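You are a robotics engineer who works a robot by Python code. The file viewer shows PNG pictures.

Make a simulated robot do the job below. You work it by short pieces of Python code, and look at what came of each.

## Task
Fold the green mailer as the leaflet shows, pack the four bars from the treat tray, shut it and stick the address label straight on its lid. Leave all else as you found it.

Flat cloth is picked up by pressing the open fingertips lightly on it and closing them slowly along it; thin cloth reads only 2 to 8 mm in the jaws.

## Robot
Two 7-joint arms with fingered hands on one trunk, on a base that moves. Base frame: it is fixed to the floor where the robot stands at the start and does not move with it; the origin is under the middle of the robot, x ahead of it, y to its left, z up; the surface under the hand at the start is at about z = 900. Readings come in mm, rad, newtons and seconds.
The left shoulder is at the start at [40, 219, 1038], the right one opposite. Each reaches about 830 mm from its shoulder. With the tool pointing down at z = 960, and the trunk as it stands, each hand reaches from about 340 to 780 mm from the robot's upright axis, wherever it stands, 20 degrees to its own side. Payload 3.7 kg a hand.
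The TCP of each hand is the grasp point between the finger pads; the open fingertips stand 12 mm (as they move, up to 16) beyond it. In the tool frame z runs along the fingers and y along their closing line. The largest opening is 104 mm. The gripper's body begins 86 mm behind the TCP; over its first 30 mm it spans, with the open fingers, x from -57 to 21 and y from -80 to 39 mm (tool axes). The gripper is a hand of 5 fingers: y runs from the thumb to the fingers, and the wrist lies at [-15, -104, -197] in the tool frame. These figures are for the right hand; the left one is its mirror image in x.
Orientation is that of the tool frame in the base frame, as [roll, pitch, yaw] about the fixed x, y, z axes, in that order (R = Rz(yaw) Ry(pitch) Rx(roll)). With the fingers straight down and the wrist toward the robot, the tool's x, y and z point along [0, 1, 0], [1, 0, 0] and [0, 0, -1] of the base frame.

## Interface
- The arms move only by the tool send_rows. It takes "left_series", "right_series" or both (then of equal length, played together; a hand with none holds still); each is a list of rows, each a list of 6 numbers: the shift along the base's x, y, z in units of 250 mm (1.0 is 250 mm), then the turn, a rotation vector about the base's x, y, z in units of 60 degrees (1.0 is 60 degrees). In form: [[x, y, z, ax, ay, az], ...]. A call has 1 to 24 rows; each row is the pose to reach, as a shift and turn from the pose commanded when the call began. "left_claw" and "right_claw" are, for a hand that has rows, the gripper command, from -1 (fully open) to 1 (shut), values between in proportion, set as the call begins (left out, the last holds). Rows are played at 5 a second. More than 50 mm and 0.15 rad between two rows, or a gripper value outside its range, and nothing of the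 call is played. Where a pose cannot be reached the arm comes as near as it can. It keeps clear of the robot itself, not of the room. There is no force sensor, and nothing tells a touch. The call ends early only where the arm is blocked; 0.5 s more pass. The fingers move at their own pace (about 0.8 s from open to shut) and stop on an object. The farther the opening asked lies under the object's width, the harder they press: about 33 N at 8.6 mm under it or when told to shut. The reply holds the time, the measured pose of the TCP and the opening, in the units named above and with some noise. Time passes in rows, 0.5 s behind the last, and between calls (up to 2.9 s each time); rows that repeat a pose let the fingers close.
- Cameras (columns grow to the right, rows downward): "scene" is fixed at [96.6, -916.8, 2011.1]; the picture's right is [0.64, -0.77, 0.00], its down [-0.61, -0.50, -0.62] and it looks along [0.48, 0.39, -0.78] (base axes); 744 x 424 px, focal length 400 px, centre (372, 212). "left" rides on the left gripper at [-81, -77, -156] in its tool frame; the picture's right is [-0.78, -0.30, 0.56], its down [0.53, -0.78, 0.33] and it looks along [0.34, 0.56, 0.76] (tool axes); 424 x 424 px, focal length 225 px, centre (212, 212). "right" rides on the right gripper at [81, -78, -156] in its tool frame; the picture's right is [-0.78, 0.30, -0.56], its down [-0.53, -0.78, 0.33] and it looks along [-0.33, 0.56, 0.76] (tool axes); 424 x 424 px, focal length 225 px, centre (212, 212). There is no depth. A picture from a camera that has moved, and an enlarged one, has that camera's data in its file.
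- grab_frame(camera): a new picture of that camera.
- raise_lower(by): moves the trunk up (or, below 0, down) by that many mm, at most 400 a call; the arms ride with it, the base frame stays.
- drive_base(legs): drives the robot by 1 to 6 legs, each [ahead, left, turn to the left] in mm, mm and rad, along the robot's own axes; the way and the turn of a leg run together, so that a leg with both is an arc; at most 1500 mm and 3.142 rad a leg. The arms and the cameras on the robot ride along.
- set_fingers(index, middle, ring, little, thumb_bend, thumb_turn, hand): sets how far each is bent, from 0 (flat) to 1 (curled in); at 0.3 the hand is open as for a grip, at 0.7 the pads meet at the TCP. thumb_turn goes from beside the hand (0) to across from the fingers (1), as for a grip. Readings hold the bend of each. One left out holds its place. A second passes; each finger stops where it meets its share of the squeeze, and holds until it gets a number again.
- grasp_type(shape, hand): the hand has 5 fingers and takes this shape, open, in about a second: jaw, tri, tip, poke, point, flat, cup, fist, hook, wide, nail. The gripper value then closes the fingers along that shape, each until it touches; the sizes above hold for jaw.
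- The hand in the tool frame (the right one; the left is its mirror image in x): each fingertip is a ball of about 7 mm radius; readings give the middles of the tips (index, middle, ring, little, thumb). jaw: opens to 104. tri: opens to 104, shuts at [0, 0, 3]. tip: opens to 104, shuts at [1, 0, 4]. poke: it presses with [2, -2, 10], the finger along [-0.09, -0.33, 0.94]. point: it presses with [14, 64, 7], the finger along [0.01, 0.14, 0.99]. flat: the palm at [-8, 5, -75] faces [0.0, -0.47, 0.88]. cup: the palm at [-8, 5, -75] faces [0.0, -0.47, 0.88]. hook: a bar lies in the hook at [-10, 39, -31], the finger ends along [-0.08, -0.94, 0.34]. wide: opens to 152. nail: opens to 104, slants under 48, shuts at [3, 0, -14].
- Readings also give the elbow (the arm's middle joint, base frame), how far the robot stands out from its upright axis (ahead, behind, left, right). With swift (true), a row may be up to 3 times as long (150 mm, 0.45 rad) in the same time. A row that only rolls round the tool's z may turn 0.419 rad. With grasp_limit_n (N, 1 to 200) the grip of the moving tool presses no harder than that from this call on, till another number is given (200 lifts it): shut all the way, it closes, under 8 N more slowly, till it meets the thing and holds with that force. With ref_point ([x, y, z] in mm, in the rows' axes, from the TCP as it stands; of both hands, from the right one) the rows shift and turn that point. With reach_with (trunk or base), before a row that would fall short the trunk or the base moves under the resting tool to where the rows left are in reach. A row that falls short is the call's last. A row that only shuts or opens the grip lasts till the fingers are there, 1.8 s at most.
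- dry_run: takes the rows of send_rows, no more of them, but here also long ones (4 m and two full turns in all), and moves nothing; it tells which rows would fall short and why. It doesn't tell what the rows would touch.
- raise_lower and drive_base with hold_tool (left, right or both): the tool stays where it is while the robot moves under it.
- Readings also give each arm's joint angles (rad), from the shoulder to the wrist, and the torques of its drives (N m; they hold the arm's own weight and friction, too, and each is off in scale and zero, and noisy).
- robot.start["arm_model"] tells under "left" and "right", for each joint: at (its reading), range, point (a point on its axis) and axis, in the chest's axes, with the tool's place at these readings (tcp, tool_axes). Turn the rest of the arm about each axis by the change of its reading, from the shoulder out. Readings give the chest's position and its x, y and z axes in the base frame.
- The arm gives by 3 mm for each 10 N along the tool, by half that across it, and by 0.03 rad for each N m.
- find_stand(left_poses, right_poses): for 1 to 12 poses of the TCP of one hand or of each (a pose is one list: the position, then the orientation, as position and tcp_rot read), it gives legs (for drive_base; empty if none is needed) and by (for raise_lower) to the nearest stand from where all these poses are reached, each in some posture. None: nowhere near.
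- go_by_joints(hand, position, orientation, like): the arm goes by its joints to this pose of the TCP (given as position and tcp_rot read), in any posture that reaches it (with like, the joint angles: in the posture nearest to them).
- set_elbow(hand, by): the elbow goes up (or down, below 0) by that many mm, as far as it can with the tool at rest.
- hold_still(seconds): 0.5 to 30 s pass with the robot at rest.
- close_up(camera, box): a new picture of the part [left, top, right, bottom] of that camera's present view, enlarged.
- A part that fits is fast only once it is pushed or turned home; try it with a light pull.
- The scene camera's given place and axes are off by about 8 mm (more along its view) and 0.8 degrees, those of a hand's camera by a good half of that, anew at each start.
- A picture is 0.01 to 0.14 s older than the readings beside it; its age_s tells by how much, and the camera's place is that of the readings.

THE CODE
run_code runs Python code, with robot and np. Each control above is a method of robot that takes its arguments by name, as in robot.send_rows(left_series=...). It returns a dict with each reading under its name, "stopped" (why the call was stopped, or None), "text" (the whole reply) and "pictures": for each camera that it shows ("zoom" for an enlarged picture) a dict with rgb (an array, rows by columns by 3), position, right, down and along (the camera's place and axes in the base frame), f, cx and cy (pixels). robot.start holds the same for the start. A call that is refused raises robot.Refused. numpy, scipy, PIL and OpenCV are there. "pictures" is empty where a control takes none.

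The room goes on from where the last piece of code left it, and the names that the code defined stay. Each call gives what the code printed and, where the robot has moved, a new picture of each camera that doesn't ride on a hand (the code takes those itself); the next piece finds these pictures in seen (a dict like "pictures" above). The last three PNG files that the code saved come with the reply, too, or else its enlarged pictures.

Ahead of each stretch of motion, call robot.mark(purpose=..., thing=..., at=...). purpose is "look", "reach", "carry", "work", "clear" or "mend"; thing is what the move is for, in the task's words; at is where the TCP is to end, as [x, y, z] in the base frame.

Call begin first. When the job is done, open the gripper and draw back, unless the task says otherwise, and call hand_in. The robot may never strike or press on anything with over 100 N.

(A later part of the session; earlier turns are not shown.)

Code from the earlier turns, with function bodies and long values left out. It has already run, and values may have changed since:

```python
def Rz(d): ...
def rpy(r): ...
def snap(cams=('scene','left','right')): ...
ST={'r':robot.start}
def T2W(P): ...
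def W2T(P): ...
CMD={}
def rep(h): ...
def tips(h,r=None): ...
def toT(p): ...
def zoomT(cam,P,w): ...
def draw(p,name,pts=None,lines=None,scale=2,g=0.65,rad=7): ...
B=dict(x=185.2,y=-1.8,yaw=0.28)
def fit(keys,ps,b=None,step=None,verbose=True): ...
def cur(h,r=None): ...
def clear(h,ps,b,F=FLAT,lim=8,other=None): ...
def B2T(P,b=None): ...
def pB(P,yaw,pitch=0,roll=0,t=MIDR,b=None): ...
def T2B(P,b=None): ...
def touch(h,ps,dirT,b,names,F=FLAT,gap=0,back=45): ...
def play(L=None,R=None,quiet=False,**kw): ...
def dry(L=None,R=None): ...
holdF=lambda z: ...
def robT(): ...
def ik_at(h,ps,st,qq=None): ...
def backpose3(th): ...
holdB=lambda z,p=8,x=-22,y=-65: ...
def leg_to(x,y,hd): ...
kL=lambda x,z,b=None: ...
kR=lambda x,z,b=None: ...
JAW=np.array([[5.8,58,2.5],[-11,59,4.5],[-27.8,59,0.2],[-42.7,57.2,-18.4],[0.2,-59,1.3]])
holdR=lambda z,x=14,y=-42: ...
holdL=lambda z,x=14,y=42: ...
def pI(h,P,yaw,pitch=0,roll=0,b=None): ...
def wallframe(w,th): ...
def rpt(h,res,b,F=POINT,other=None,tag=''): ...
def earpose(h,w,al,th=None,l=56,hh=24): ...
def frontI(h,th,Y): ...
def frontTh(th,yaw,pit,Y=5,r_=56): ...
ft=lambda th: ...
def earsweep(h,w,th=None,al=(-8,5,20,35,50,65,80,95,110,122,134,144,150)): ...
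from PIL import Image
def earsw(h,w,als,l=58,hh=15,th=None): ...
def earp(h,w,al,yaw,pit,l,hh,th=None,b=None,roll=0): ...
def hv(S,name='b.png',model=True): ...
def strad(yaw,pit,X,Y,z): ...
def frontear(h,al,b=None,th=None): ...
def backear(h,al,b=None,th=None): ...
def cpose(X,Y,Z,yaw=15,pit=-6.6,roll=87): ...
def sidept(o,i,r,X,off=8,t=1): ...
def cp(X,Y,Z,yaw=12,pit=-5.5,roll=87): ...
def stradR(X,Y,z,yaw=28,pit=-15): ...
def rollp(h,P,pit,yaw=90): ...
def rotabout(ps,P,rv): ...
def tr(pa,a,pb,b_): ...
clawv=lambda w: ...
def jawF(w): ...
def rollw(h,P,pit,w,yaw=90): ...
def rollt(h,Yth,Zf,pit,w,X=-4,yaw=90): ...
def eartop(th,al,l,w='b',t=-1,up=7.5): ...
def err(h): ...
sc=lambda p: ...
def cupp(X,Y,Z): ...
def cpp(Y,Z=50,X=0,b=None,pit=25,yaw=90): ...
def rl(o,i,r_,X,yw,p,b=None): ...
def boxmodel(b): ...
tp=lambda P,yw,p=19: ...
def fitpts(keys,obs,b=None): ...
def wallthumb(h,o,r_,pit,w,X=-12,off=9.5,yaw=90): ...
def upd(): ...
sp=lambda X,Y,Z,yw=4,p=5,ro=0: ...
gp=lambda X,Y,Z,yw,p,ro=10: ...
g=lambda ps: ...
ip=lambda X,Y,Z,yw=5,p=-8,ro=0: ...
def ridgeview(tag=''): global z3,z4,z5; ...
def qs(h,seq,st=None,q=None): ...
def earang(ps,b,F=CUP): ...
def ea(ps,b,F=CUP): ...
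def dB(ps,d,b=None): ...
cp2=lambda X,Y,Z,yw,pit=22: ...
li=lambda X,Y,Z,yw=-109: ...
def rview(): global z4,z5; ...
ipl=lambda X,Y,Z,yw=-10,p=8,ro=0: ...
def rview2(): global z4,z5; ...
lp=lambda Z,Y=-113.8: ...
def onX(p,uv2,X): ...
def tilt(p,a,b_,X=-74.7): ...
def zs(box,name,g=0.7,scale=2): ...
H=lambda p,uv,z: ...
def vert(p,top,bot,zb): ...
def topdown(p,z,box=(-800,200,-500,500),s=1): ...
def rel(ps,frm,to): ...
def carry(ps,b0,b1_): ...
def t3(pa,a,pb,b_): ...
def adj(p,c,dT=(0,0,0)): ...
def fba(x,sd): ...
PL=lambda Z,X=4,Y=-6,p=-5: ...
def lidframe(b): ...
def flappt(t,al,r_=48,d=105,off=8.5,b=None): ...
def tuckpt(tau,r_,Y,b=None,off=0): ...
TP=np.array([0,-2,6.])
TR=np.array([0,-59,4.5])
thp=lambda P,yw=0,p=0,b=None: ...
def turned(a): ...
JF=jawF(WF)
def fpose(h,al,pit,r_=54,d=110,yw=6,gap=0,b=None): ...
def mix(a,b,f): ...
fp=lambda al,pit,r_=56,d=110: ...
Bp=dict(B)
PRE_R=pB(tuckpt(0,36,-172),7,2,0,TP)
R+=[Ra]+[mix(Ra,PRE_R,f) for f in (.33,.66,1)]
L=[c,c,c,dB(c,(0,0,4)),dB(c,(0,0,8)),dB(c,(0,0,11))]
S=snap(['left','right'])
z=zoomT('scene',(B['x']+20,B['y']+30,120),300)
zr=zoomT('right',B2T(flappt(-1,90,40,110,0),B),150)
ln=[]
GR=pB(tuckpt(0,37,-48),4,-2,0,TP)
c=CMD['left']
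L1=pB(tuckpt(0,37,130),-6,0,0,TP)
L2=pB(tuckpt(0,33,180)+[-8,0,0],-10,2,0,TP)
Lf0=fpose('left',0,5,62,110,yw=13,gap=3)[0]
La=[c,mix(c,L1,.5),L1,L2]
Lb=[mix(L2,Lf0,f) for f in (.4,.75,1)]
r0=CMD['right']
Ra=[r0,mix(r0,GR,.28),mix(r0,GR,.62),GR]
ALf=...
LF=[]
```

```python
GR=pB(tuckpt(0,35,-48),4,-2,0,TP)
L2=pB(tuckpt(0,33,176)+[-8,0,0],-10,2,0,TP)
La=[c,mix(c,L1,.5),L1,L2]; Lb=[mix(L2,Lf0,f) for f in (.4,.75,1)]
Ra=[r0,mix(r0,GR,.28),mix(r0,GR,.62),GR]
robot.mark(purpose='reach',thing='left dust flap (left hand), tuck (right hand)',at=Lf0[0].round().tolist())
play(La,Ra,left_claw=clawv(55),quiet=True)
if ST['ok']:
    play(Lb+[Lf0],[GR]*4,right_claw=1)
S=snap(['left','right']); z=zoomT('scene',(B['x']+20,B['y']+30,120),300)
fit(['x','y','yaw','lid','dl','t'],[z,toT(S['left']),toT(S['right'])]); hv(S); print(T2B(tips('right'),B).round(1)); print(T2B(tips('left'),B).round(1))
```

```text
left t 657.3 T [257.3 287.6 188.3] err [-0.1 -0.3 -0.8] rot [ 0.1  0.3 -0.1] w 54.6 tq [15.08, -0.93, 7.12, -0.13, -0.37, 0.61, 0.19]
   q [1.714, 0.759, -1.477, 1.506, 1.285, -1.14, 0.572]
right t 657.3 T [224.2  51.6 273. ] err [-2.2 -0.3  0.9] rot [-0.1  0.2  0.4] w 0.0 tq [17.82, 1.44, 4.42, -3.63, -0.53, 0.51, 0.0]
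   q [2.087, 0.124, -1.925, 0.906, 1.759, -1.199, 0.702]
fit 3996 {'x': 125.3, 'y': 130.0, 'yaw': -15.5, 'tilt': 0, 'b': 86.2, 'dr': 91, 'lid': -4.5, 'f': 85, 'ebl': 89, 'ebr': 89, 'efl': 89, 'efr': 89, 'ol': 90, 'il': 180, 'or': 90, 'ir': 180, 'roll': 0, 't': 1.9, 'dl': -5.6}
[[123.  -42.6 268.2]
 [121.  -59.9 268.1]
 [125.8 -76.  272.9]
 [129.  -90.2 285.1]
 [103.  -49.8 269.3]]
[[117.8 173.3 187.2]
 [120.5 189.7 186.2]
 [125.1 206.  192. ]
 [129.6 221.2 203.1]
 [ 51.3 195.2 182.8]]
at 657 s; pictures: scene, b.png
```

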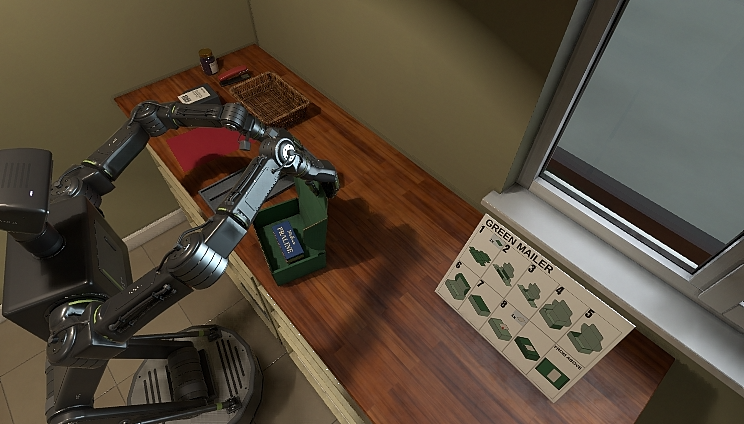

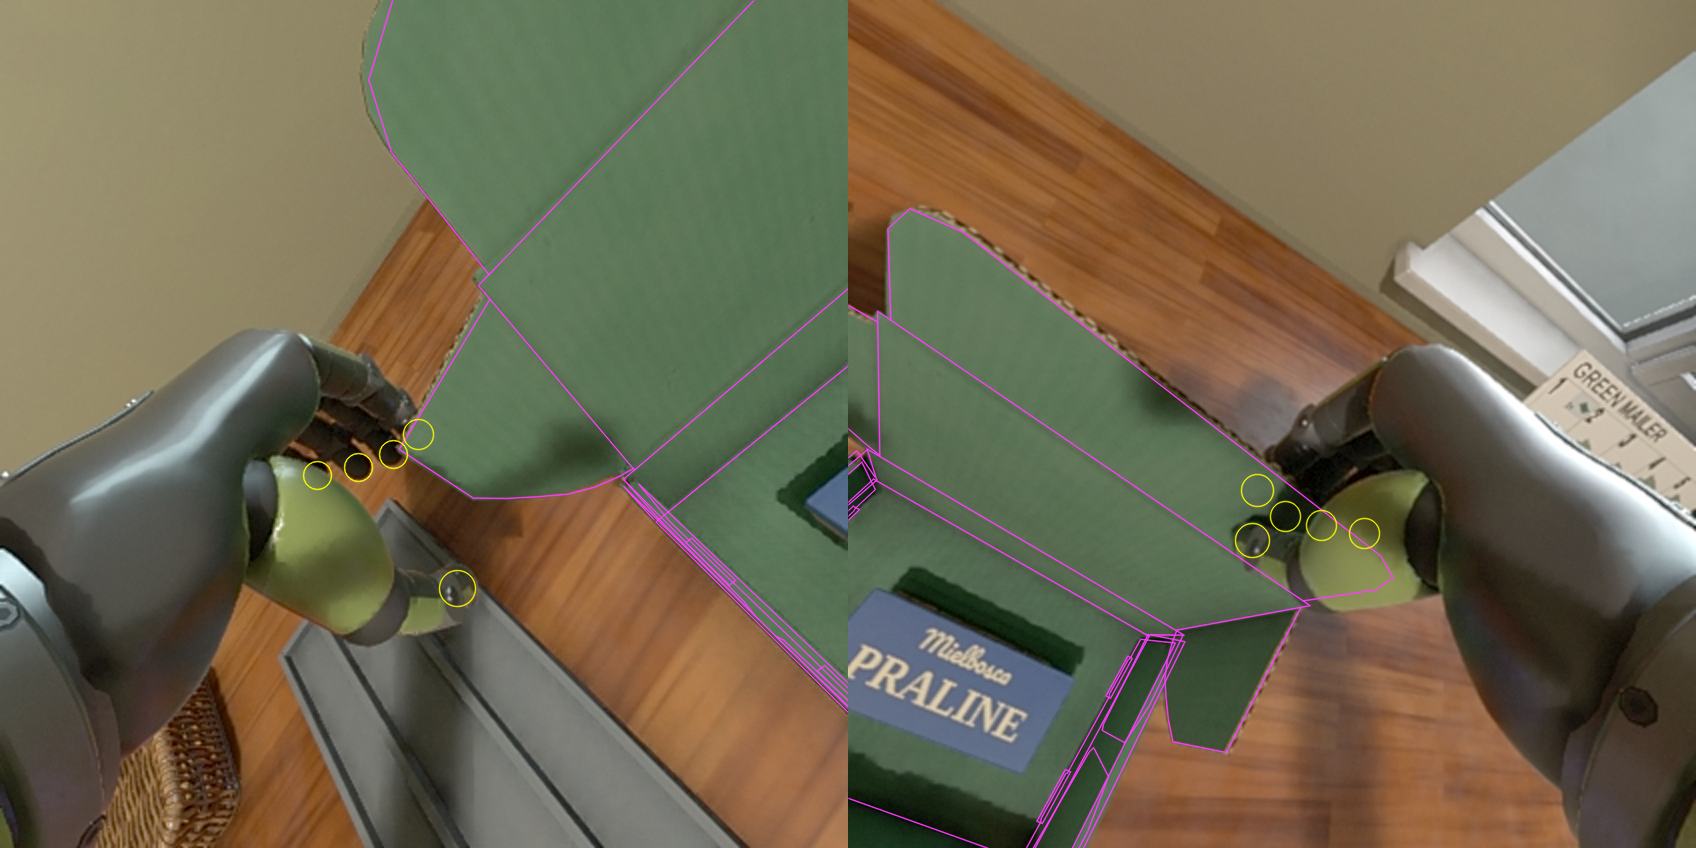

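```python
B.update(lid=-7,t=-1,dl=0)
LF=[fpose('left',al,pit,r_,110,yw=yw)[0] for al,pit,r_,yw in ALf]
c=CMD['right']; l0=CMD['left']
R=[dB(c,(3.5,0,-2)),dB(c,(5.5,0,-6)),dB(c,(6,0,-10)),dB(c,(6,0,-13.5))]
L=[l0,l0,mix(l0,LF[0],.4),LF[0]]+LF[1:4]
robot.mark(purpose='work',thing='left dust flap of the mailer',at=LF[-1][0].round().tolist())
play(L,R)
B['dl']=45
S=snap(['left','right']); z=zoomT('scene',(B['x']+20,B['y']+30,120),300)
fit(['x','y','yaw','lid','dl','t'],[z,toT(S['left']),toT(S['right'])]); hv(S); print(T2B(tips('right'),B).round(1)); print(T2B(tips('left'),B).round(1))
```

```text
left t 659.2 T [207.6 290.6 196.4] err [ 0.1  1.5 -1.2] rot [0.2 0.2 0.3] w 54.8 tq [13.5, -1.92, 6.85, 0.22, 0.09, 0.5, 0.04]
   q [1.751, 0.846, -1.485, 1.74, 1.243, -1.187, 0.731]
right t 659.2 T [231.8  49.5 269.9] err [-0.4 -0.7 11.3] rot [ 0.1 -0.4  0.6] w 0.0 tq [7.48, -0.52, 0.52, -0.49, 0.26, -0.7, 0.17]
   q [2.061, 0.108, -1.916, 0.853, 1.752, -1.187, 0.668]
fit 4359 {'x': 125.1, 'y': 130.1, 'yaw': -15.4, 'tilt': 0, 'b': 86.2, 'dr': 91, 'lid': -7.3, 'f': 85, 'ebl': 89, 'ebr': 89, 'efl': 89, 'efr': 89, 'ol': 90, 'il': 180, 'or': 90, 'ir': 180, 'roll': 0, 't': 1.5, 'dl': 46.0}
[[127.8 -42.4 266.5]
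 [127.9 -60.2 265.8]
 [129.2 -76.  269.3]
 [130.2 -90.6 281.4]
 [115.8 -49.  268.3]]
[[ 69.8 162.8 195.9]
 [ 72.4 179.2 195. ]
 [ 76.9 195.5 200.9]
 [ 81.1 210.7 212. ]
 [  3.3 184.6 190.2]]
at 659 s; pictures: scene, b.png
```

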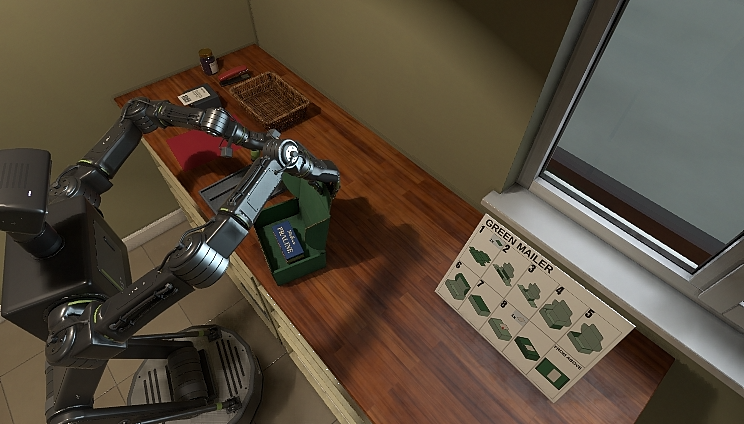

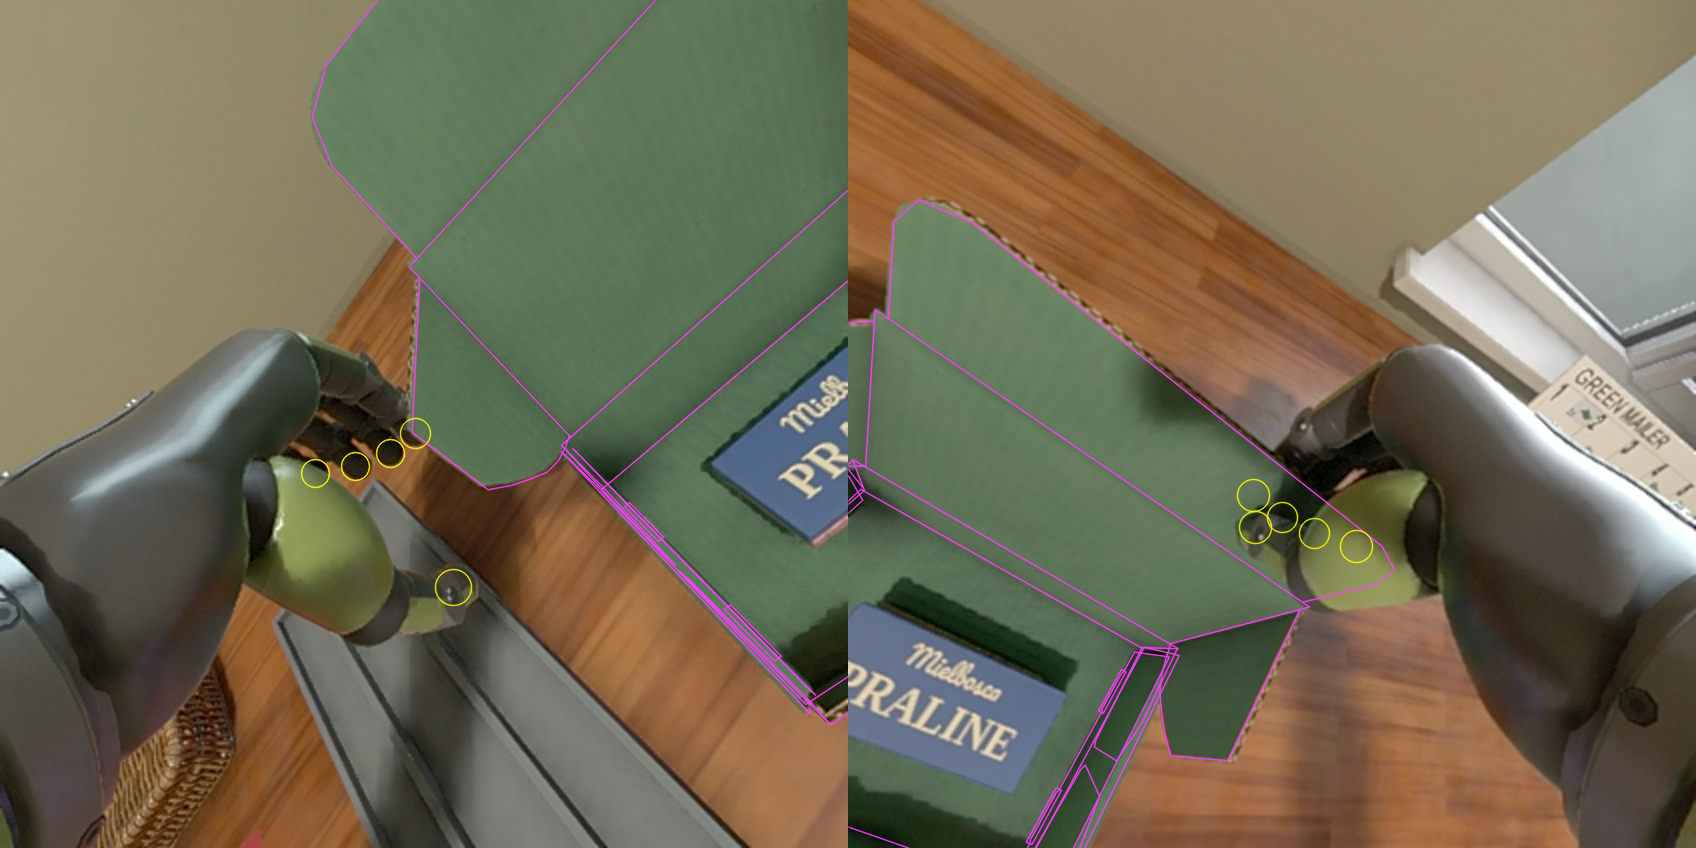

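```python
L=LF[4:]+[dB(LF[-1],(4,0,0))]
robot.mark(purpose='work',thing='left dust flap of the mailer (crease it flat)',at=L[-1][0].round().tolist())
play(L,None)
B['dl']=176
S=snap(['left','right']); z=zoomT('scene',(B['x']+20,B['y']+30,120),300)
fit(['x','y','yaw','lid','dl','t'],[z,toT(S['left']),toT(S['right'])]); hv(S); print(T2B(tips('right'),B).round(1)); print(T2B(tips('left'),B).round(1)); print(flappt(1,180,56,110,0)); rep('right')
```

```text
left t 661.6 T [203.6 170.3 182.6] err [-1.4 -1.3 -0.3] rot [-0.1  0.1 -0.4] w 52.8 tq [14.4, 0.69, 6.3, -1.05, -1.21, 0.36, 0.13]
   q [1.695, 0.513, -1.569, 1.799, 0.682, -1.365, 1.401]
fit 6544 {'x': 125.5, 'y': 131.8, 'yaw': -17.3, 'tilt': 0, 'b': 86.2, 'dr': 91, 'lid': -9.7, 'f': 85, 'ebl': 89, 'ebr': 89, 'efl': 89, 'efr': 89, 'ol': 90, 'il': 180, 'or': 90, 'ir': 180, 'roll': 0, 't': 8.6, 'dl': 192.7}
[[130.4 -43.2 265.6]
 [131.6 -59.  264.4]
 [133.1 -74.3 267.5]
 [133.9 -88.1 281.2]
 [119.  -47.7 266.5]]
[[ 95.9  56.  191.6]
 [ 94.2  72.6 191.5]
 [ 93.6  89.1 196.4]
 [ 90.3 104.8 207.3]
 [ 31.7  58.3 167. ]]
[109.85  56.5  186.59]
right t 661.6 T [232.9  48.3 268.1] err [ 0.7 -2.   9.5] rot [ 0.2 -0.7  0.3] w 0.0 tq [9.87, -0.57, 1.67, 0.85, 0.84, -1.14, 0.08]
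at 662 s; pictures: scene, b.png
```

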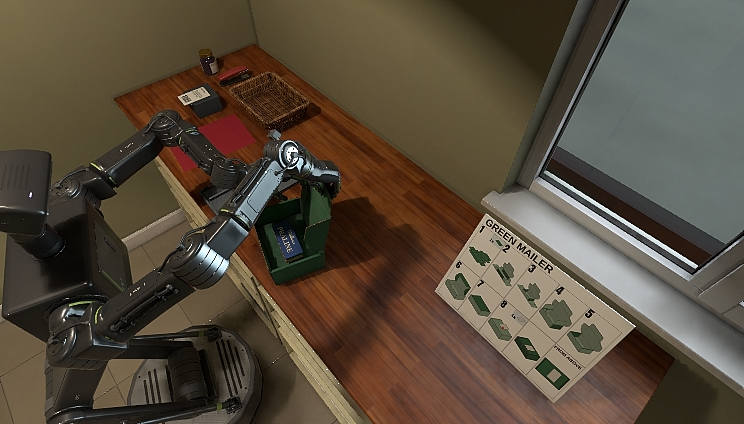

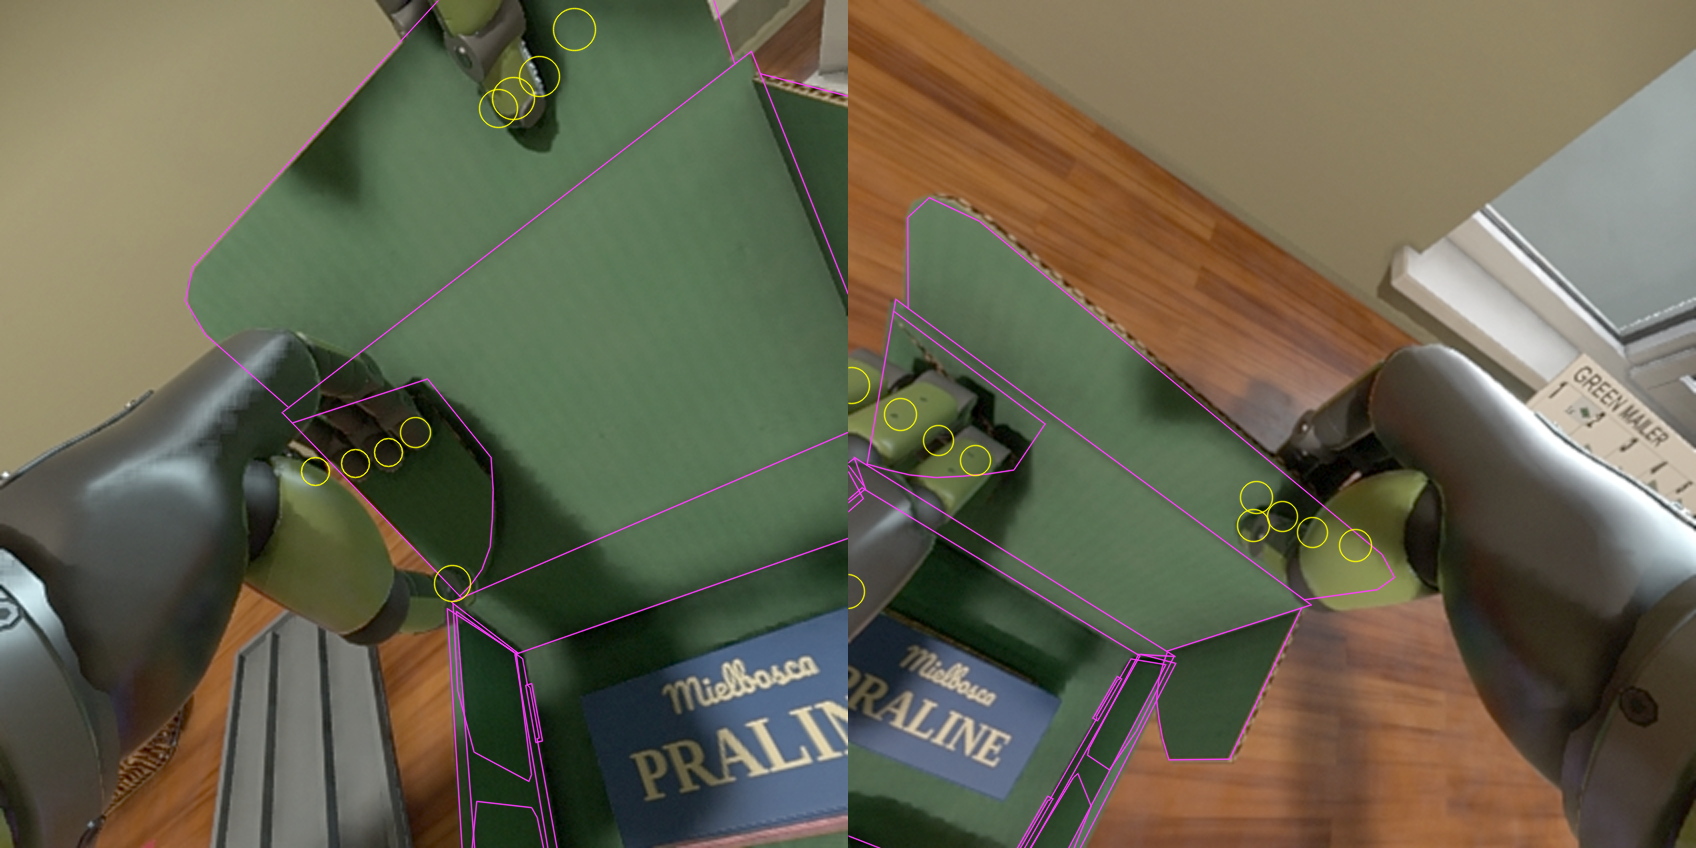

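```python
B['dl']=175
zr=zoomT('right',B2T(flappt(1,175,45,125,0),B),110)
ln=[]
for al in (165,170,175,180): ln.append(np.array([B2T(flappt(1,al,r_,d,0),B) for r_,d in [(0,147),(68.5,122),(68.5,66)]]))
a=draw(zr,'a.png',lines=ln+[boxmodel(B)['lid']],scale=2,g=0.6); b_=draw(zr,None,scale=2,g=0.6)
Image.fromarray(np.hstack([a,b_])).save('a.png')
```

```text
at 662 s; pictures: a.png
```

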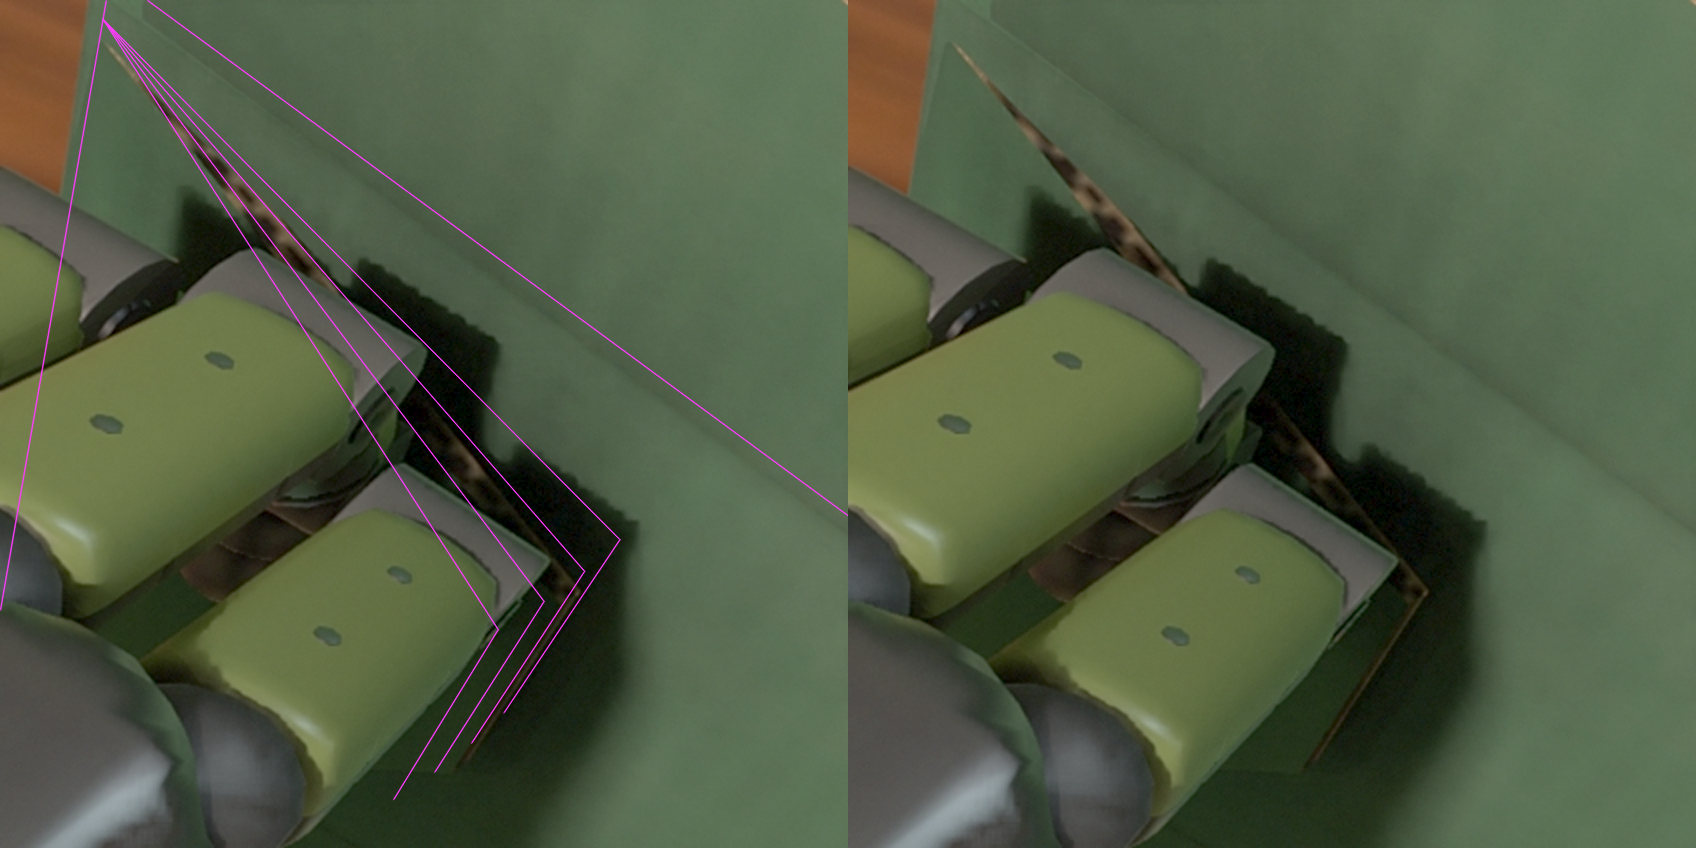

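```python
print(TR, JAW, robT())
for h in ('left','right'): print(h,[j['range'] for j in robot.start['arm_model'][h]['joints']] if 'joints' in robot.start['arm_model'][h] else robot.start['arm_model'][h].keys())
print(W2T(np.array(ST['r']['right_elbow'])).round(),W2T(np.array(ST['r']['left_elbow'])).round())
```

```text
[  0.  -59.    4.5] [[  5.8  58.    2.5]
 [-11.   59.    4.5]
 [-27.8  59.    0.2]
 [-42.7  57.2 -18.4]
 [  0.2 -59.    1.3]] (np.float64(-389.7146005928738), np.float64(255.38999605453782), np.float64(-14.96579411772041), np.float64(278.9000000000001))
left dict_keys(['at', 'range', 'point', 'axis', 'slides', 'tcp', 'tool_axes'])
right dict_keys(['at', 'range', 'point', 'axis', 'slides', 'tcp', 'tool_axes'])
[-141.  -56.  426.] [ 13. 522. 314.]
at 662 s; pictures: none, as the robot has not moved
```

```python
print(robot.start['arm_model']['right']['range']); print(robot.start['arm_model']['left']['range'])
Bq=dict(B,lid=-7.5,dl=90,dr=91)
pc=T2B(tips('right'),B); mid=(pc[4]+(pc[0]+pc[1])/2)/2
o,u,n=lidframe(B); C=o+u*154.3; print('r',np.hypot(*(mid-C)[[0,2]]), mid, C)
pr=cur('right'); print(pr)
Rr=rpy(ST['r']['right_tcp_rot']); tp=Rr.T@(T2W(B2T(mid,B))-np.array(ST['r']['right_position'])); print('tp',tp)
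seq=[]
for tau,pit in [(15,6),(30,20),(45,34),(60,48),(75,61),(88,72),(98,78),(108,82),(108,90)]:
    ps=pB(tuckpt(tau,35,-49,Bq),4,pit,0,tp); seq.append(ps)
    print(tau,pit,T2B(W2T(ps[0]),B).round(),clear('right',ps,dict(Bq,t=tau),jawF(0),lim=12))
for a in qs('right',seq): print(a)
```

```text
[[-1.15192, 2.96706], [-0.40143, 2.56563], [-2.56563, 2.56563], [0.03491, 2.51327], [-2.86234, 2.86234], [-2.00713, 2.00713], [-3.00197, 3.00197]]
[[-1.15192, 2.96706], [-0.40143, 2.56563], [-2.56563, 2.56563], [0.03491, 2.51327], [-2.86234, 2.86234], [-2.00713, 2.00713], [-3.00197, 3.00197]]
r 36.40454045621544 [124.99 -49.42 265.75] [120.19   0.   229.67]
(array([232.88,  48.28, 268.1 ]), array([[ 0.19,  0.98, -0.02],
       [ 0.98, -0.19,  0.01],
       [ 0.  , -0.02, -1.  ]]))
tp [-1.35 -2.48  2.4 ]
15 6 [114. -47. 269.] {'t': ('thumb', -3.2)}
30 20 [105. -48. 267.] {'t': ('thumb', -3.2)}
45 34 [ 96. -48. 263.] {'t': ('thumb', -3.2)}
60 48 [ 88. -48. 257.] {'t': ('thumb', -3.2)}
75 61 [ 82. -48. 250.] {'t': ('thumb', -3.2)}
88 72 [ 79. -48. 242.] {'t': ('thumb', -3.2)}
98 78 [ 78. -48. 236.] {'t': ('thumb', -3.2)}
108 82 [ 78. -48. 230.] {'t': ('thumb', -3.3)}
108 90 [ 77. -48. 229.] {'f': ('wrist', -2.3), 't': ('thumb', -3.3)}
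([2.14, 0.19, -2.0, 1.14, 1.61, -1.07, 0.95], np.float64(0.0))
([2.25, 0.26, -2.13, 1.48, 1.27, -0.91, 1.39], np.float64(0.0))
([2.28, 0.28, -2.21, 1.71, 0.81, -0.96, 1.84], np.float64(0.0))
([2.22, 0.27, -2.25, 1.86, 0.42, -1.19, 2.13], np.float64(0.0))
([2.13, 0.23, -2.32, 1.91, 0.14, -1.44, 2.29], np.float64(0.0))
([2.03, 0.18, -2.39, 1.88, -0.06, -1.65, 2.38], np.float64(0.2))
([1.97, 0.14, -2.44, 1.84, -0.15, -1.76, 2.42], np.float64(0.0))
([1.93, 0.11, -2.47, 1.8, -0.21, -1.82, 2.44], np.float64(0.0))
([1.86, 0.07, -2.52, 1.7, -0.3, -1.93, 2.47], np.float64(0.0))
at 662 s; pictures: none, as the robot has not moved
```

```python
JO=jawF(104)
def bst(phi,tau,b=None): b=b or B; return dict(b,lid=180-phi-b['b'],t=tau)
def thumbp(phi,tau,pit,r_=48,Y=5,yw=4,b=None,off=9):
    bb=bst(phi,tau,b); return pB(tuckpt(tau,r_,Y,bb,off),yw,pit,0,TR,bb)
Bq.update(dl=90)
PATH=[(100,55,15),(85,58,10),(70,60,5),(58,62,2),(48,66,0),(42,75,0),(36,88,1),(31,100,3),(26,100,7),(21,98,11)]
opts={'F':(pB((93,35,55),-75,0,0,JF[0]*[-1,1,1]),JF),'F2':(pB((93,40,55),-60,-10,0,JF[0]*[-1,1,1]),JF),'T':(pB((93,40,55),-10,-15,0,JF[4]*[-1,1,1]),JF),'T2':(pB((93,40,55),-10,-10,0,TR),JO)}
for k,(ps,F) in opts.items():
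    print(k,T2B(W2T(ps[0]),B).round(),qs('left',[ps]))
    for phi,tau,pit in PATH[2:]:
        print('   ',phi,clear('left',ps,bst(phi,tau,Bq),F,lim=6,other=(thumbp(phi,tau,pit),JO)))
for phi,tau,pit in PATH:
    ps=thumbp(phi,tau,pit); print(phi,tau,T2B(W2T(ps[0]),B).round(),clear('right',ps,bst(phi,tau,Bq),JO,lim=12),tuckpt(tau,71.5,0,bst(phi,tau)).round(),qs('right',[ps])[0])
```

```text
F [90. 69. 62.] [([1.52, 0.32, -1.53, 0.8, 2.04, -1.16, -0.99], np.float64(0.0))]
    70 {'b': ('thumb', -6.8), 'ebl': ('thumb', -1.9), 'lid': ('thumb', -5.0), 'dl': ('thumb', -9.5), 't': ('cam', -1.1), 'ol': ('thumb', -0.2), 'il': ('thumb', -6.3)}
    58 {'b': ('thumb', -6.8), 'ebl': ('thumb', -1.9), 'lid': ('thumb', -6.5), 'dl': ('thumb', -9.5), 'ol': ('thumb', -0.2), 'il': ('thumb', -6.3)}
    48 {'b': ('thumb', -6.8), 'ebl': ('thumb', -1.9), 'lid': ('thumb', -7.2), 'dl': ('thumb', -9.5), 'ol': ('thumb', -0.2), 'il': ('thumb', -6.3)}
    42 {'b': ('thumb', -6.8), 'ebl': ('thumb', -1.9), 'lid': ('thumb', -7.2), 'dl': ('thumb', -9.5), 'ol': ('thumb', -0.2), 'il': ('thumb', -6.3)}
    36 {'b': ('thumb', -6.8), 'ebl': ('thumb', -1.9), 'lid': ('thumb', -7.5), 'dl': ('thumb', -9.5), 'ol': ('thumb', -0.2), 'il': ('thumb', -6.3)}
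    31 {'b': ('thumb', -6.8), 'ebl': ('thumb', -1.9), 'lid': ('thumb', -8.0), 'dl': ('thumb', -9.5), 'ol': ('thumb', -0.2), 'il': ('thumb', -6.3)}
    26 {'b': ('thumb', -6.8), 'ebl': ('thumb', -1.9), 'lid': ('thumb', -8.6), 'dl': ('thumb', -9.5), 'ol': ('thumb', -0.2), 'il': ('thumb', -6.3)}
    21 {'b': ('thumb', -6.8), 'ebl': ('thumb', -1.9), 'lid': ('thumb', -9.1), 'dl': ('thumb', -9.5), 'ol': ('thumb', -0.2), 'il': ('thumb', -6.3)}
F2 [82. 71. 67.] [([1.58, 0.33, -1.59, 0.94, 1.81, -1.15, -0.52], np.float64(0.1))]
    70 {'b': ('index', 1.0), 'lid': ('thumb', -11.5), 'dl': ('thumb', -11.3), 't': ('cam', -7.9), 'il': ('thumb', 3.3)}
    58 {'b': ('index', 1.0), 'lid': ('thumb', -10.8), 'dl': ('thumb', -11.3), 'il': ('thumb', 3.3)}
    48 {'b': ('index', 1.0), 'lid': ('thumb', -10.5), 'dl': ('thumb', -7.2), 'il': ('thumb', 3.3)}
    42 {'b': ('index', 1.0), 'lid': ('thumb', -10.0), 'dl': ('thumb', -5.6), 'il': ('thumb', 3.3), 'other': ('cam', 'palm', 20.8)}
    36 {'b': ('index', 1.0), 'lid': ('thumb', -8.5), 'dl': ('thumb', -4.7), 'il': ('thumb', 3.3), 'other': ('cam', 'palm', 20.8)}
    31 {'b': ('index', 1.0), 'lid': ('thumb', -9.2), 'dl': ('thumb', -3.9), 'il': ('thumb', 3.3)}
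    26 {'b': ('index', 1.0), 'lid': ('thumb', -7.8), 'dl': ('thumb', -3.1), 'il': ('thumb', 3.3)}
    21 {'b': ('index', 1.0), 'lid': ('thumb', -9.6), 'dl': ('thumb', -2.4), 'il': ('thumb', 3.3)}
T [127.  34.  50.] [([1.55, 0.03, -1.56, 0.6, 1.41, -1.2, 0.38], np.float64(0.1))]
    70 {'b': ('thumb', -5.0), 'lid': ('thumb', -5.1), 'other': ('wrist', 'index', -26.5)}
    58 {'b': ('thumb', -5.0), 'lid': ('thumb', -5.1), 'other': ('wrist', 'index', -21.4)}
    48 {'b': ('thumb', -5.0), 'lid': ('thumb', -5.1), 'other': ('wrist', 'index', -0.6)}
    42 {'b': ('thumb', -5.0), 'lid': ('thumb', -5.1), 'other': ('wrist', 'index', 12.5)}
    36 {'b': ('thumb', -5.0), 'lid': ('thumb', -5.1), 'other': ('wrist', 'index', 23.9)}
    31 {'b': ('thumb', -5.0), 'lid': ('thumb', -5.1)}
    26 {'b': ('thumb', -5.0), 'lid': ('thumb', -5.1)}
    21 {'b': ('thumb', -5.0), 'lid': ('thumb', -5.1)}
T2 [151.  30.  49.] [([1.53, -0.01, -1.55, 0.52, 1.38, -1.1, 0.35], np.float64(0.2))]
    70 {'b': ('thumb', -0.4), 'lid': ('thumb', -0.3), 'other': ('wrist', 'index', -27.4)}
    58 {'b': ('thumb', -0.4), 'lid': ('thumb', -0.3), 'other': ('wrist', 'index', -20.0)}
    48 {'b': ('thumb', -0.4), 'lid': ('thumb', -0.3), 'other': ('wrist', 'middle', 0.4)}
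    42 {'b': ('thumb', -0.4), 'lid': ('thumb', -0.3), 'other': ('wrist', 'middle', 14.1)}
    36 {'b': ('thumb', -0.4), 'lid': ('thumb', -0.3)}
    31 {'b': ('thumb', -0.4), 'lid': ('thumb', -0.3)}
    26 {'b': ('thumb', -0.4), 'lid': ('thumb', -0.3)}
    21 {'b': ('thumb', -0.4), 'lid': ('thumb', -0.3)}
100 55 [139.   9. 292.] {'t': ('thumb', 1.8)} [ 60.   0. 282.] ([2.14, 0.03, -2.03, 1.0, 1.53, -0.99, 1.04], np.float64(0.0))
85 58 [ 89.   9. 278.] {'t': ('thumb', 2.7)} [  7.   0. 266.] ([2.2, 0.09, -2.01, 1.21, 1.56, -1.06, 1.14], np.float64(0.0))
70 60 [ 44.   9. 251.] {'t': ('thumb', 3.3)} [-39.   0. 237.] ([2.23, 0.13, -2.0, 1.38, 1.59, -1.11, 1.24], np.float64(0.2))
58 62 [ 13.   9. 223.] {'t': ('thumb', 3.4)} [-69.   0. 205.] ([2.23, 0.15, -2.01, 1.51, 1.58, -1.11, 1.33], np.float64(0.0))
48 66 [ -9.   9. 193.] {'t': ('thumb', 3.2)} [-87.   0. 172.] ([2.21, 0.16, -2.03, 1.6, 1.55, -1.1, 1.42], np.float64(0.1))
42 75 [-17.   9. 169.] {'t': ('thumb', 2.9)} [-90.   0. 144.] ([2.19, 0.16, -2.06, 1.66, 1.5, -1.07, 1.5], np.float64(0.1))
36 88 [-19.   9. 144.] {'t': ('thumb', 2.2)} [-85.   0. 114.] ([2.17, 0.15, -2.09, 1.7, 1.42, -1.04, 1.59], np.float64(0.0))
31 100 [-15.   9. 125.] {'lid': ('middle', 9.6), 't': ('thumb', 1.5)} [-74.   0.  92.] ([2.14, 0.13, -2.13, 1.72, 1.33, -1.01, 1.67], np.float64(0.0))
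26 100 [-19.   9. 115.] {'lid': ('middle', 7.8), 't': ('thumb', 1.5)} [-74.   0.  79.] ([2.15, 0.12, -2.16, 1.79, 1.2, -1.02, 1.82], np.float64(0.0))
21 98 [-23.   9. 106.] {'f': ('thumb', 6.4), 'lid': ('middle', 6.1), 't': ('thumb', 1.5)} [-76.   0.  65.] ([2.13, 0.1, -2.18, 1.85, 1.06, -1.05, 1.95], np.float64(0.1))
at 662 s; pictures: none, as the robot has not moved
```

```python
def stopL(yw,roll,w,Y=10,z=55,gap=1,b=None):
    F=jawF(w); ps=pB((95,Y,z),yw,0,roll,F[0]*[-1,1,1],b)
    return touch('left',ps,Rz((b or B)['yaw'])@[-1,0,0],bst(40,80,b or B),['b','lid','ol','il'],F,gap=gap,back=40)+(F,)
for yw,roll,w,Y in [(-88,0,80,10),(-88,8,80,10),(-88,-8,80,10),(-90,8,55,20),(-90,-8,55,20)]:
    ps,wh,s,F=stopL(yw,roll,w,Y)
    print(yw,roll,w,T2B(W2T(ps[0]),B).round(),wh,T2B(W2T((F*[-1,1,1])@ps[1].T+ps[0]),B).round().tolist(),qs('left',[ps]))
    for phi,tau,pit in PATH[2:]:
        print('   ',phi,clear('left',ps,bst(phi,tau,Bq),F,lim=4,other=(thumbp(phi,tau,pit),JO)))
```

```text
-88 0 80 [101.  56.  60.] lid:index [[96.0, 10.0, 55.0], [113.0, 10.0, 53.0], [130.0, 10.0, 58.0], [145.0, 12.0, 75.0], [99.0, 104.0, 57.0]] [([1.53, -0.02, -1.48, 0.13, 2.12, -1.46, -1.48], np.float64(0.8))]
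    70 {'b': ('index', 1.2), 'lid': ('index', 1.2)}
    58 {'b': ('index', 1.2), 'lid': ('index', 1.2)}
    48 {'b': ('index', 1.2), 'lid': ('index', 1.2)}
    42 {'b': ('index', 1.2), 'lid': ('index', 1.2)}
    36 {'b': ('index', 1.2), 'lid': ('index', 1.2)}
    31 {'b': ('index', 1.2), 'lid': ('index', 1.2)}
    26 {'b': ('index', 1.2), 'lid': ('index', 1.2)}
    21 {'b': ('index', 1.2), 'lid': ('index', 1.2)}
-88 8 80 [103.  56.  61.] lid:index [[100.0, 10.0, 55.0], [117.0, 10.0, 56.0], [133.0, 10.0, 62.0], [145.0, 11.0, 82.0], [102.0, 104.0, 58.0]] [([1.52, 0.25, -1.54, 0.69, 2.09, -1.19, -1.3], np.float64(0.1))]
    70 {'b': ('index', 1.3), 'lid': ('index', 1.1)}
    58 {'b': ('index', 1.3), 'lid': ('index', 1.3)}
    48 {'b': ('index', 1.3), 'lid': ('index', 1.3)}
    42 {'b': ('index', 1.3), 'lid': ('index', 1.3)}
    36 {'b': ('index', 1.3), 'lid': ('index', 1.3), 'other': ('palm', 'index', 24.7)}
    31 {'b': ('index', 1.3), 'lid': ('index', 1.3), 'other': ('index', 'index', 24.7)}
    26 {'b': ('index', 1.3), 'lid': ('index', 1.3)}
    21 {'b': ('index', 1.3), 'lid': ('index', 1.3)}
-88 -8 80 [98. 56. 59.] lid:index [[93.0, 10.0, 55.0], [109.0, 10.0, 51.0], [126.0, 10.0, 53.0], [144.0, 12.0, 68.0], [96.0, 104.0, 56.0]] [([1.51, 0.08, -1.47, 0.33, 2.13, -1.49, -1.31], np.float64(21.8))]
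    70 {'b': ('index', 1.2), 'lid': ('index', 1.2)}
    58 {'b': ('index', 1.2), 'lid': ('index', 1.2)}
    48 {'b': ('index', 1.2), 'lid': ('index', 1.2)}
    42 {'b': ('index', 1.2), 'lid': ('index', 1.2)}
    36 {'b': ('index', 1.2), 'lid': ('index', 1.2)}
    31 {'b': ('index', 1.2), 'lid': ('index', 1.2)}
    26 {'b': ('index', 1.2), 'lid': ('index', 1.2)}
    21 {'b': ('index', 1.2), 'lid': ('index', 1.2)}
-90 8 55 [105.  54.  62.] lid:index [[100.0, 20.0, 55.0], [117.0, 19.0, 56.0], [132.0, 19.0, 63.0], [145.0, 19.0, 81.0], [105.0, 89.0, 58.0]] [([1.52, 0.22, -1.53, 0.63, 2.1, -1.23, -1.35], np.float64(0.2))]
    70 {'b': ('index', 1.2), 'lid': ('index', 1.1)}
    58 {'b': ('index', 1.2), 'lid': ('index', 1.2)}
    48 {'b': ('index', 1.2), 'lid': ('index', 1.2)}
    42 {'b': ('index', 1.2), 'lid': ('index', 1.2)}
    36 {'b': ('index', 1.2), 'lid': ('index', 1.2), 'other': ('palm', 'index', 24.8)}
    31 {'b': ('index', 1.2), 'lid': ('index', 1.2)}
    26 {'b': ('index', 1.2), 'lid': ('index', 1.2)}
    21 {'b': ('index', 1.2), 'lid': ('index', 1.2)}
-90 -8 55 [100.  54.  61.] lid:index [[93.0, 20.0, 55.0], [109.0, 19.0, 52.0], [126.0, 19.0, 53.0], [143.0, 19.0, 67.0], [99.0, 89.0, 57.0]] [([1.52, 0.08, -1.47, 0.33, 2.13, -1.5, -1.33], np.float64(26.1))]
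    70 {'b': ('index', 1.3), 'lid': ('index', 1.2)}
    58 {'b': ('index', 1.3), 'lid': ('index', 1.2)}
    48 {'b': ('index', 1.3), 'lid': ('index', 1.2)}
    42 {'b': ('index', 1.3), 'lid': ('index', 1.2)}
    36 {'b': ('index', 1.3), 'lid': ('index', 1.2)}
    31 {'b': ('index', 1.3), 'lid': ('index', 1.2)}
    26 {'b': ('index', 1.3), 'lid': ('index', 1.2)}
    21 {'b': ('index', 1.3), 'lid': ('index', 1.2)}
at 662 s; pictures: none, as the robot has not moved
```

```python
Bq=dict(B,lid=-7.5,dl=90,dr=91,yaw=-16.8)
L=[fpose('left',al,pit,56,110,yw=yw,b=dict(B,lid=-8.5))[0] for al,pit,yw in [(152,20,2),(124,17,6),(98,14,11)]]
La=dB(fpose('left',76,10,54,112,yw=17,b=Bq)[0],(0,4,0))
WL=pB((105,225,170),-50,0,6,(0,0,0),Bq)
L+=[La]+[mix(La,WL,f) for f in (.2,.4,.6,.8,1)]
c=CMD['right']
seq=[pB(tuckpt(tau,35.5,-49,Bq),4.5,pit,0,tp,Bq) for tau,pit in [(12,4),(24,12),(36,20),(46,28),(56,36),(65,44),(74,52),(83,60),(91,68),(99,75),(107,82)]]
R=[c,c,c,dB(c,(0,0,4)),dB(c,(-1,0,7))]+seq
for i,(l,r_) in enumerate(zip(L+[L[-1]]*10,R)):
    if i>2: print(i,T2B(W2T(l[0]),B).round(),clear('left',l,Bq,JF,lim=10,other=(r_,jawF(0))))
dry(L,R)
```

```text
3 [ 24. 155. 200.] {}
4 [ 40. 169. 194.] {}
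5 [ 56. 184. 188.] {}
6 [ 72. 198. 182.] {}
7 [ 87. 212. 176.] {}
8 [103. 226. 170.] {}
9 [103. 226. 170.] {}
10 [103. 226. 170.] {}
11 [103. 226. 170.] {}
12 [103. 226. 170.] {}
13 [103. 226. 170.] {}
14 [103. 226. 170.] {}
15 [103. 226. 170.] {}
every row is in reach
at 662 s; pictures: scene
```

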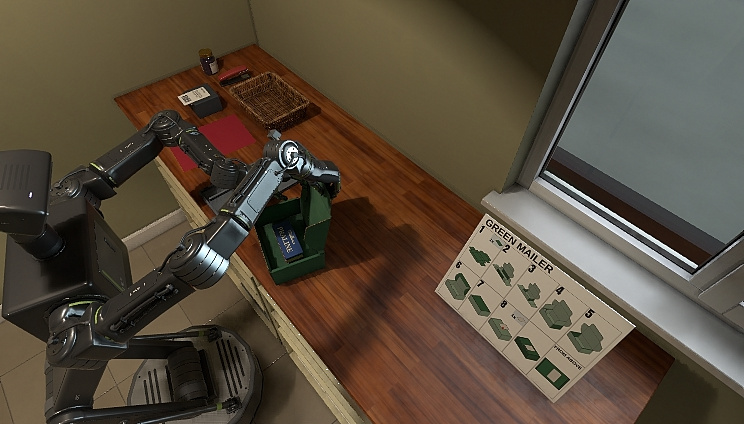

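```python
robot.mark(purpose='work',thing='tuck of the mailer',at=R[-1][0].round().tolist())
play(L,R)
B.update(dl=89,t=100,lid=-7.5,yaw=-16.8)
S=snap(['left','right']); z=zoomT('scene',(B['x']+20,B['y']+30,120),300)
fit(['x','y','yaw','lid','dl','t'],[z,toT(S['left']),toT(S['right'])]); hv(S); draw(z,'a.png',lines=list(boxmodel(B).values())); print(T2B(tips('right'),B).round(1))
```

```text
left t 665.4 T [291.7 318.3 169. ] err [ 0.7  1.4 -1. ] rot [-0.2 -0.2 -0.1] w 54.1 tq [16.66, -0.18, 6.22, 0.91, 0.39, 0.74, 0.13]
   q [1.676, 0.672, -1.436, 1.051, 1.794, -1.173, -0.586]
right t 665.4 T [184.7  63.4 235. ] err [-0.6 -0.4  4.8] rot [-1.1 -0.3 -0.1] w 0.0 tq [10.85, 0.13, 3.43, -0.66, 0.41, 0.17, 0.44]
   q [1.758, 0.312, -2.206, 1.82, -0.483, -1.717, 2.162]
fit 6625 {'x': 126.6, 'y': 132.1, 'yaw': -17.8, 'tilt': 0, 'b': 86.2, 'dr': 91, 'lid': -6.9, 'f': 85, 'ebl': 89, 'ebr': 89, 'efl': 89, 'efr': 89, 'ol': 90, 'il': 180, 'or': 90, 'ir': 180, 'roll': 0, 't': 100.2, 'dl': 89.0}
[[ 78.8 -43.2 238.2]
 [ 81.9 -61.1 239. ]
 [ 79.9 -75.5 238.9]
 [ 69.3 -90.6 239.9]
 [ 77.3 -48.  227.6]]
at 665 s; pictures: scene, b.png, a.png
```

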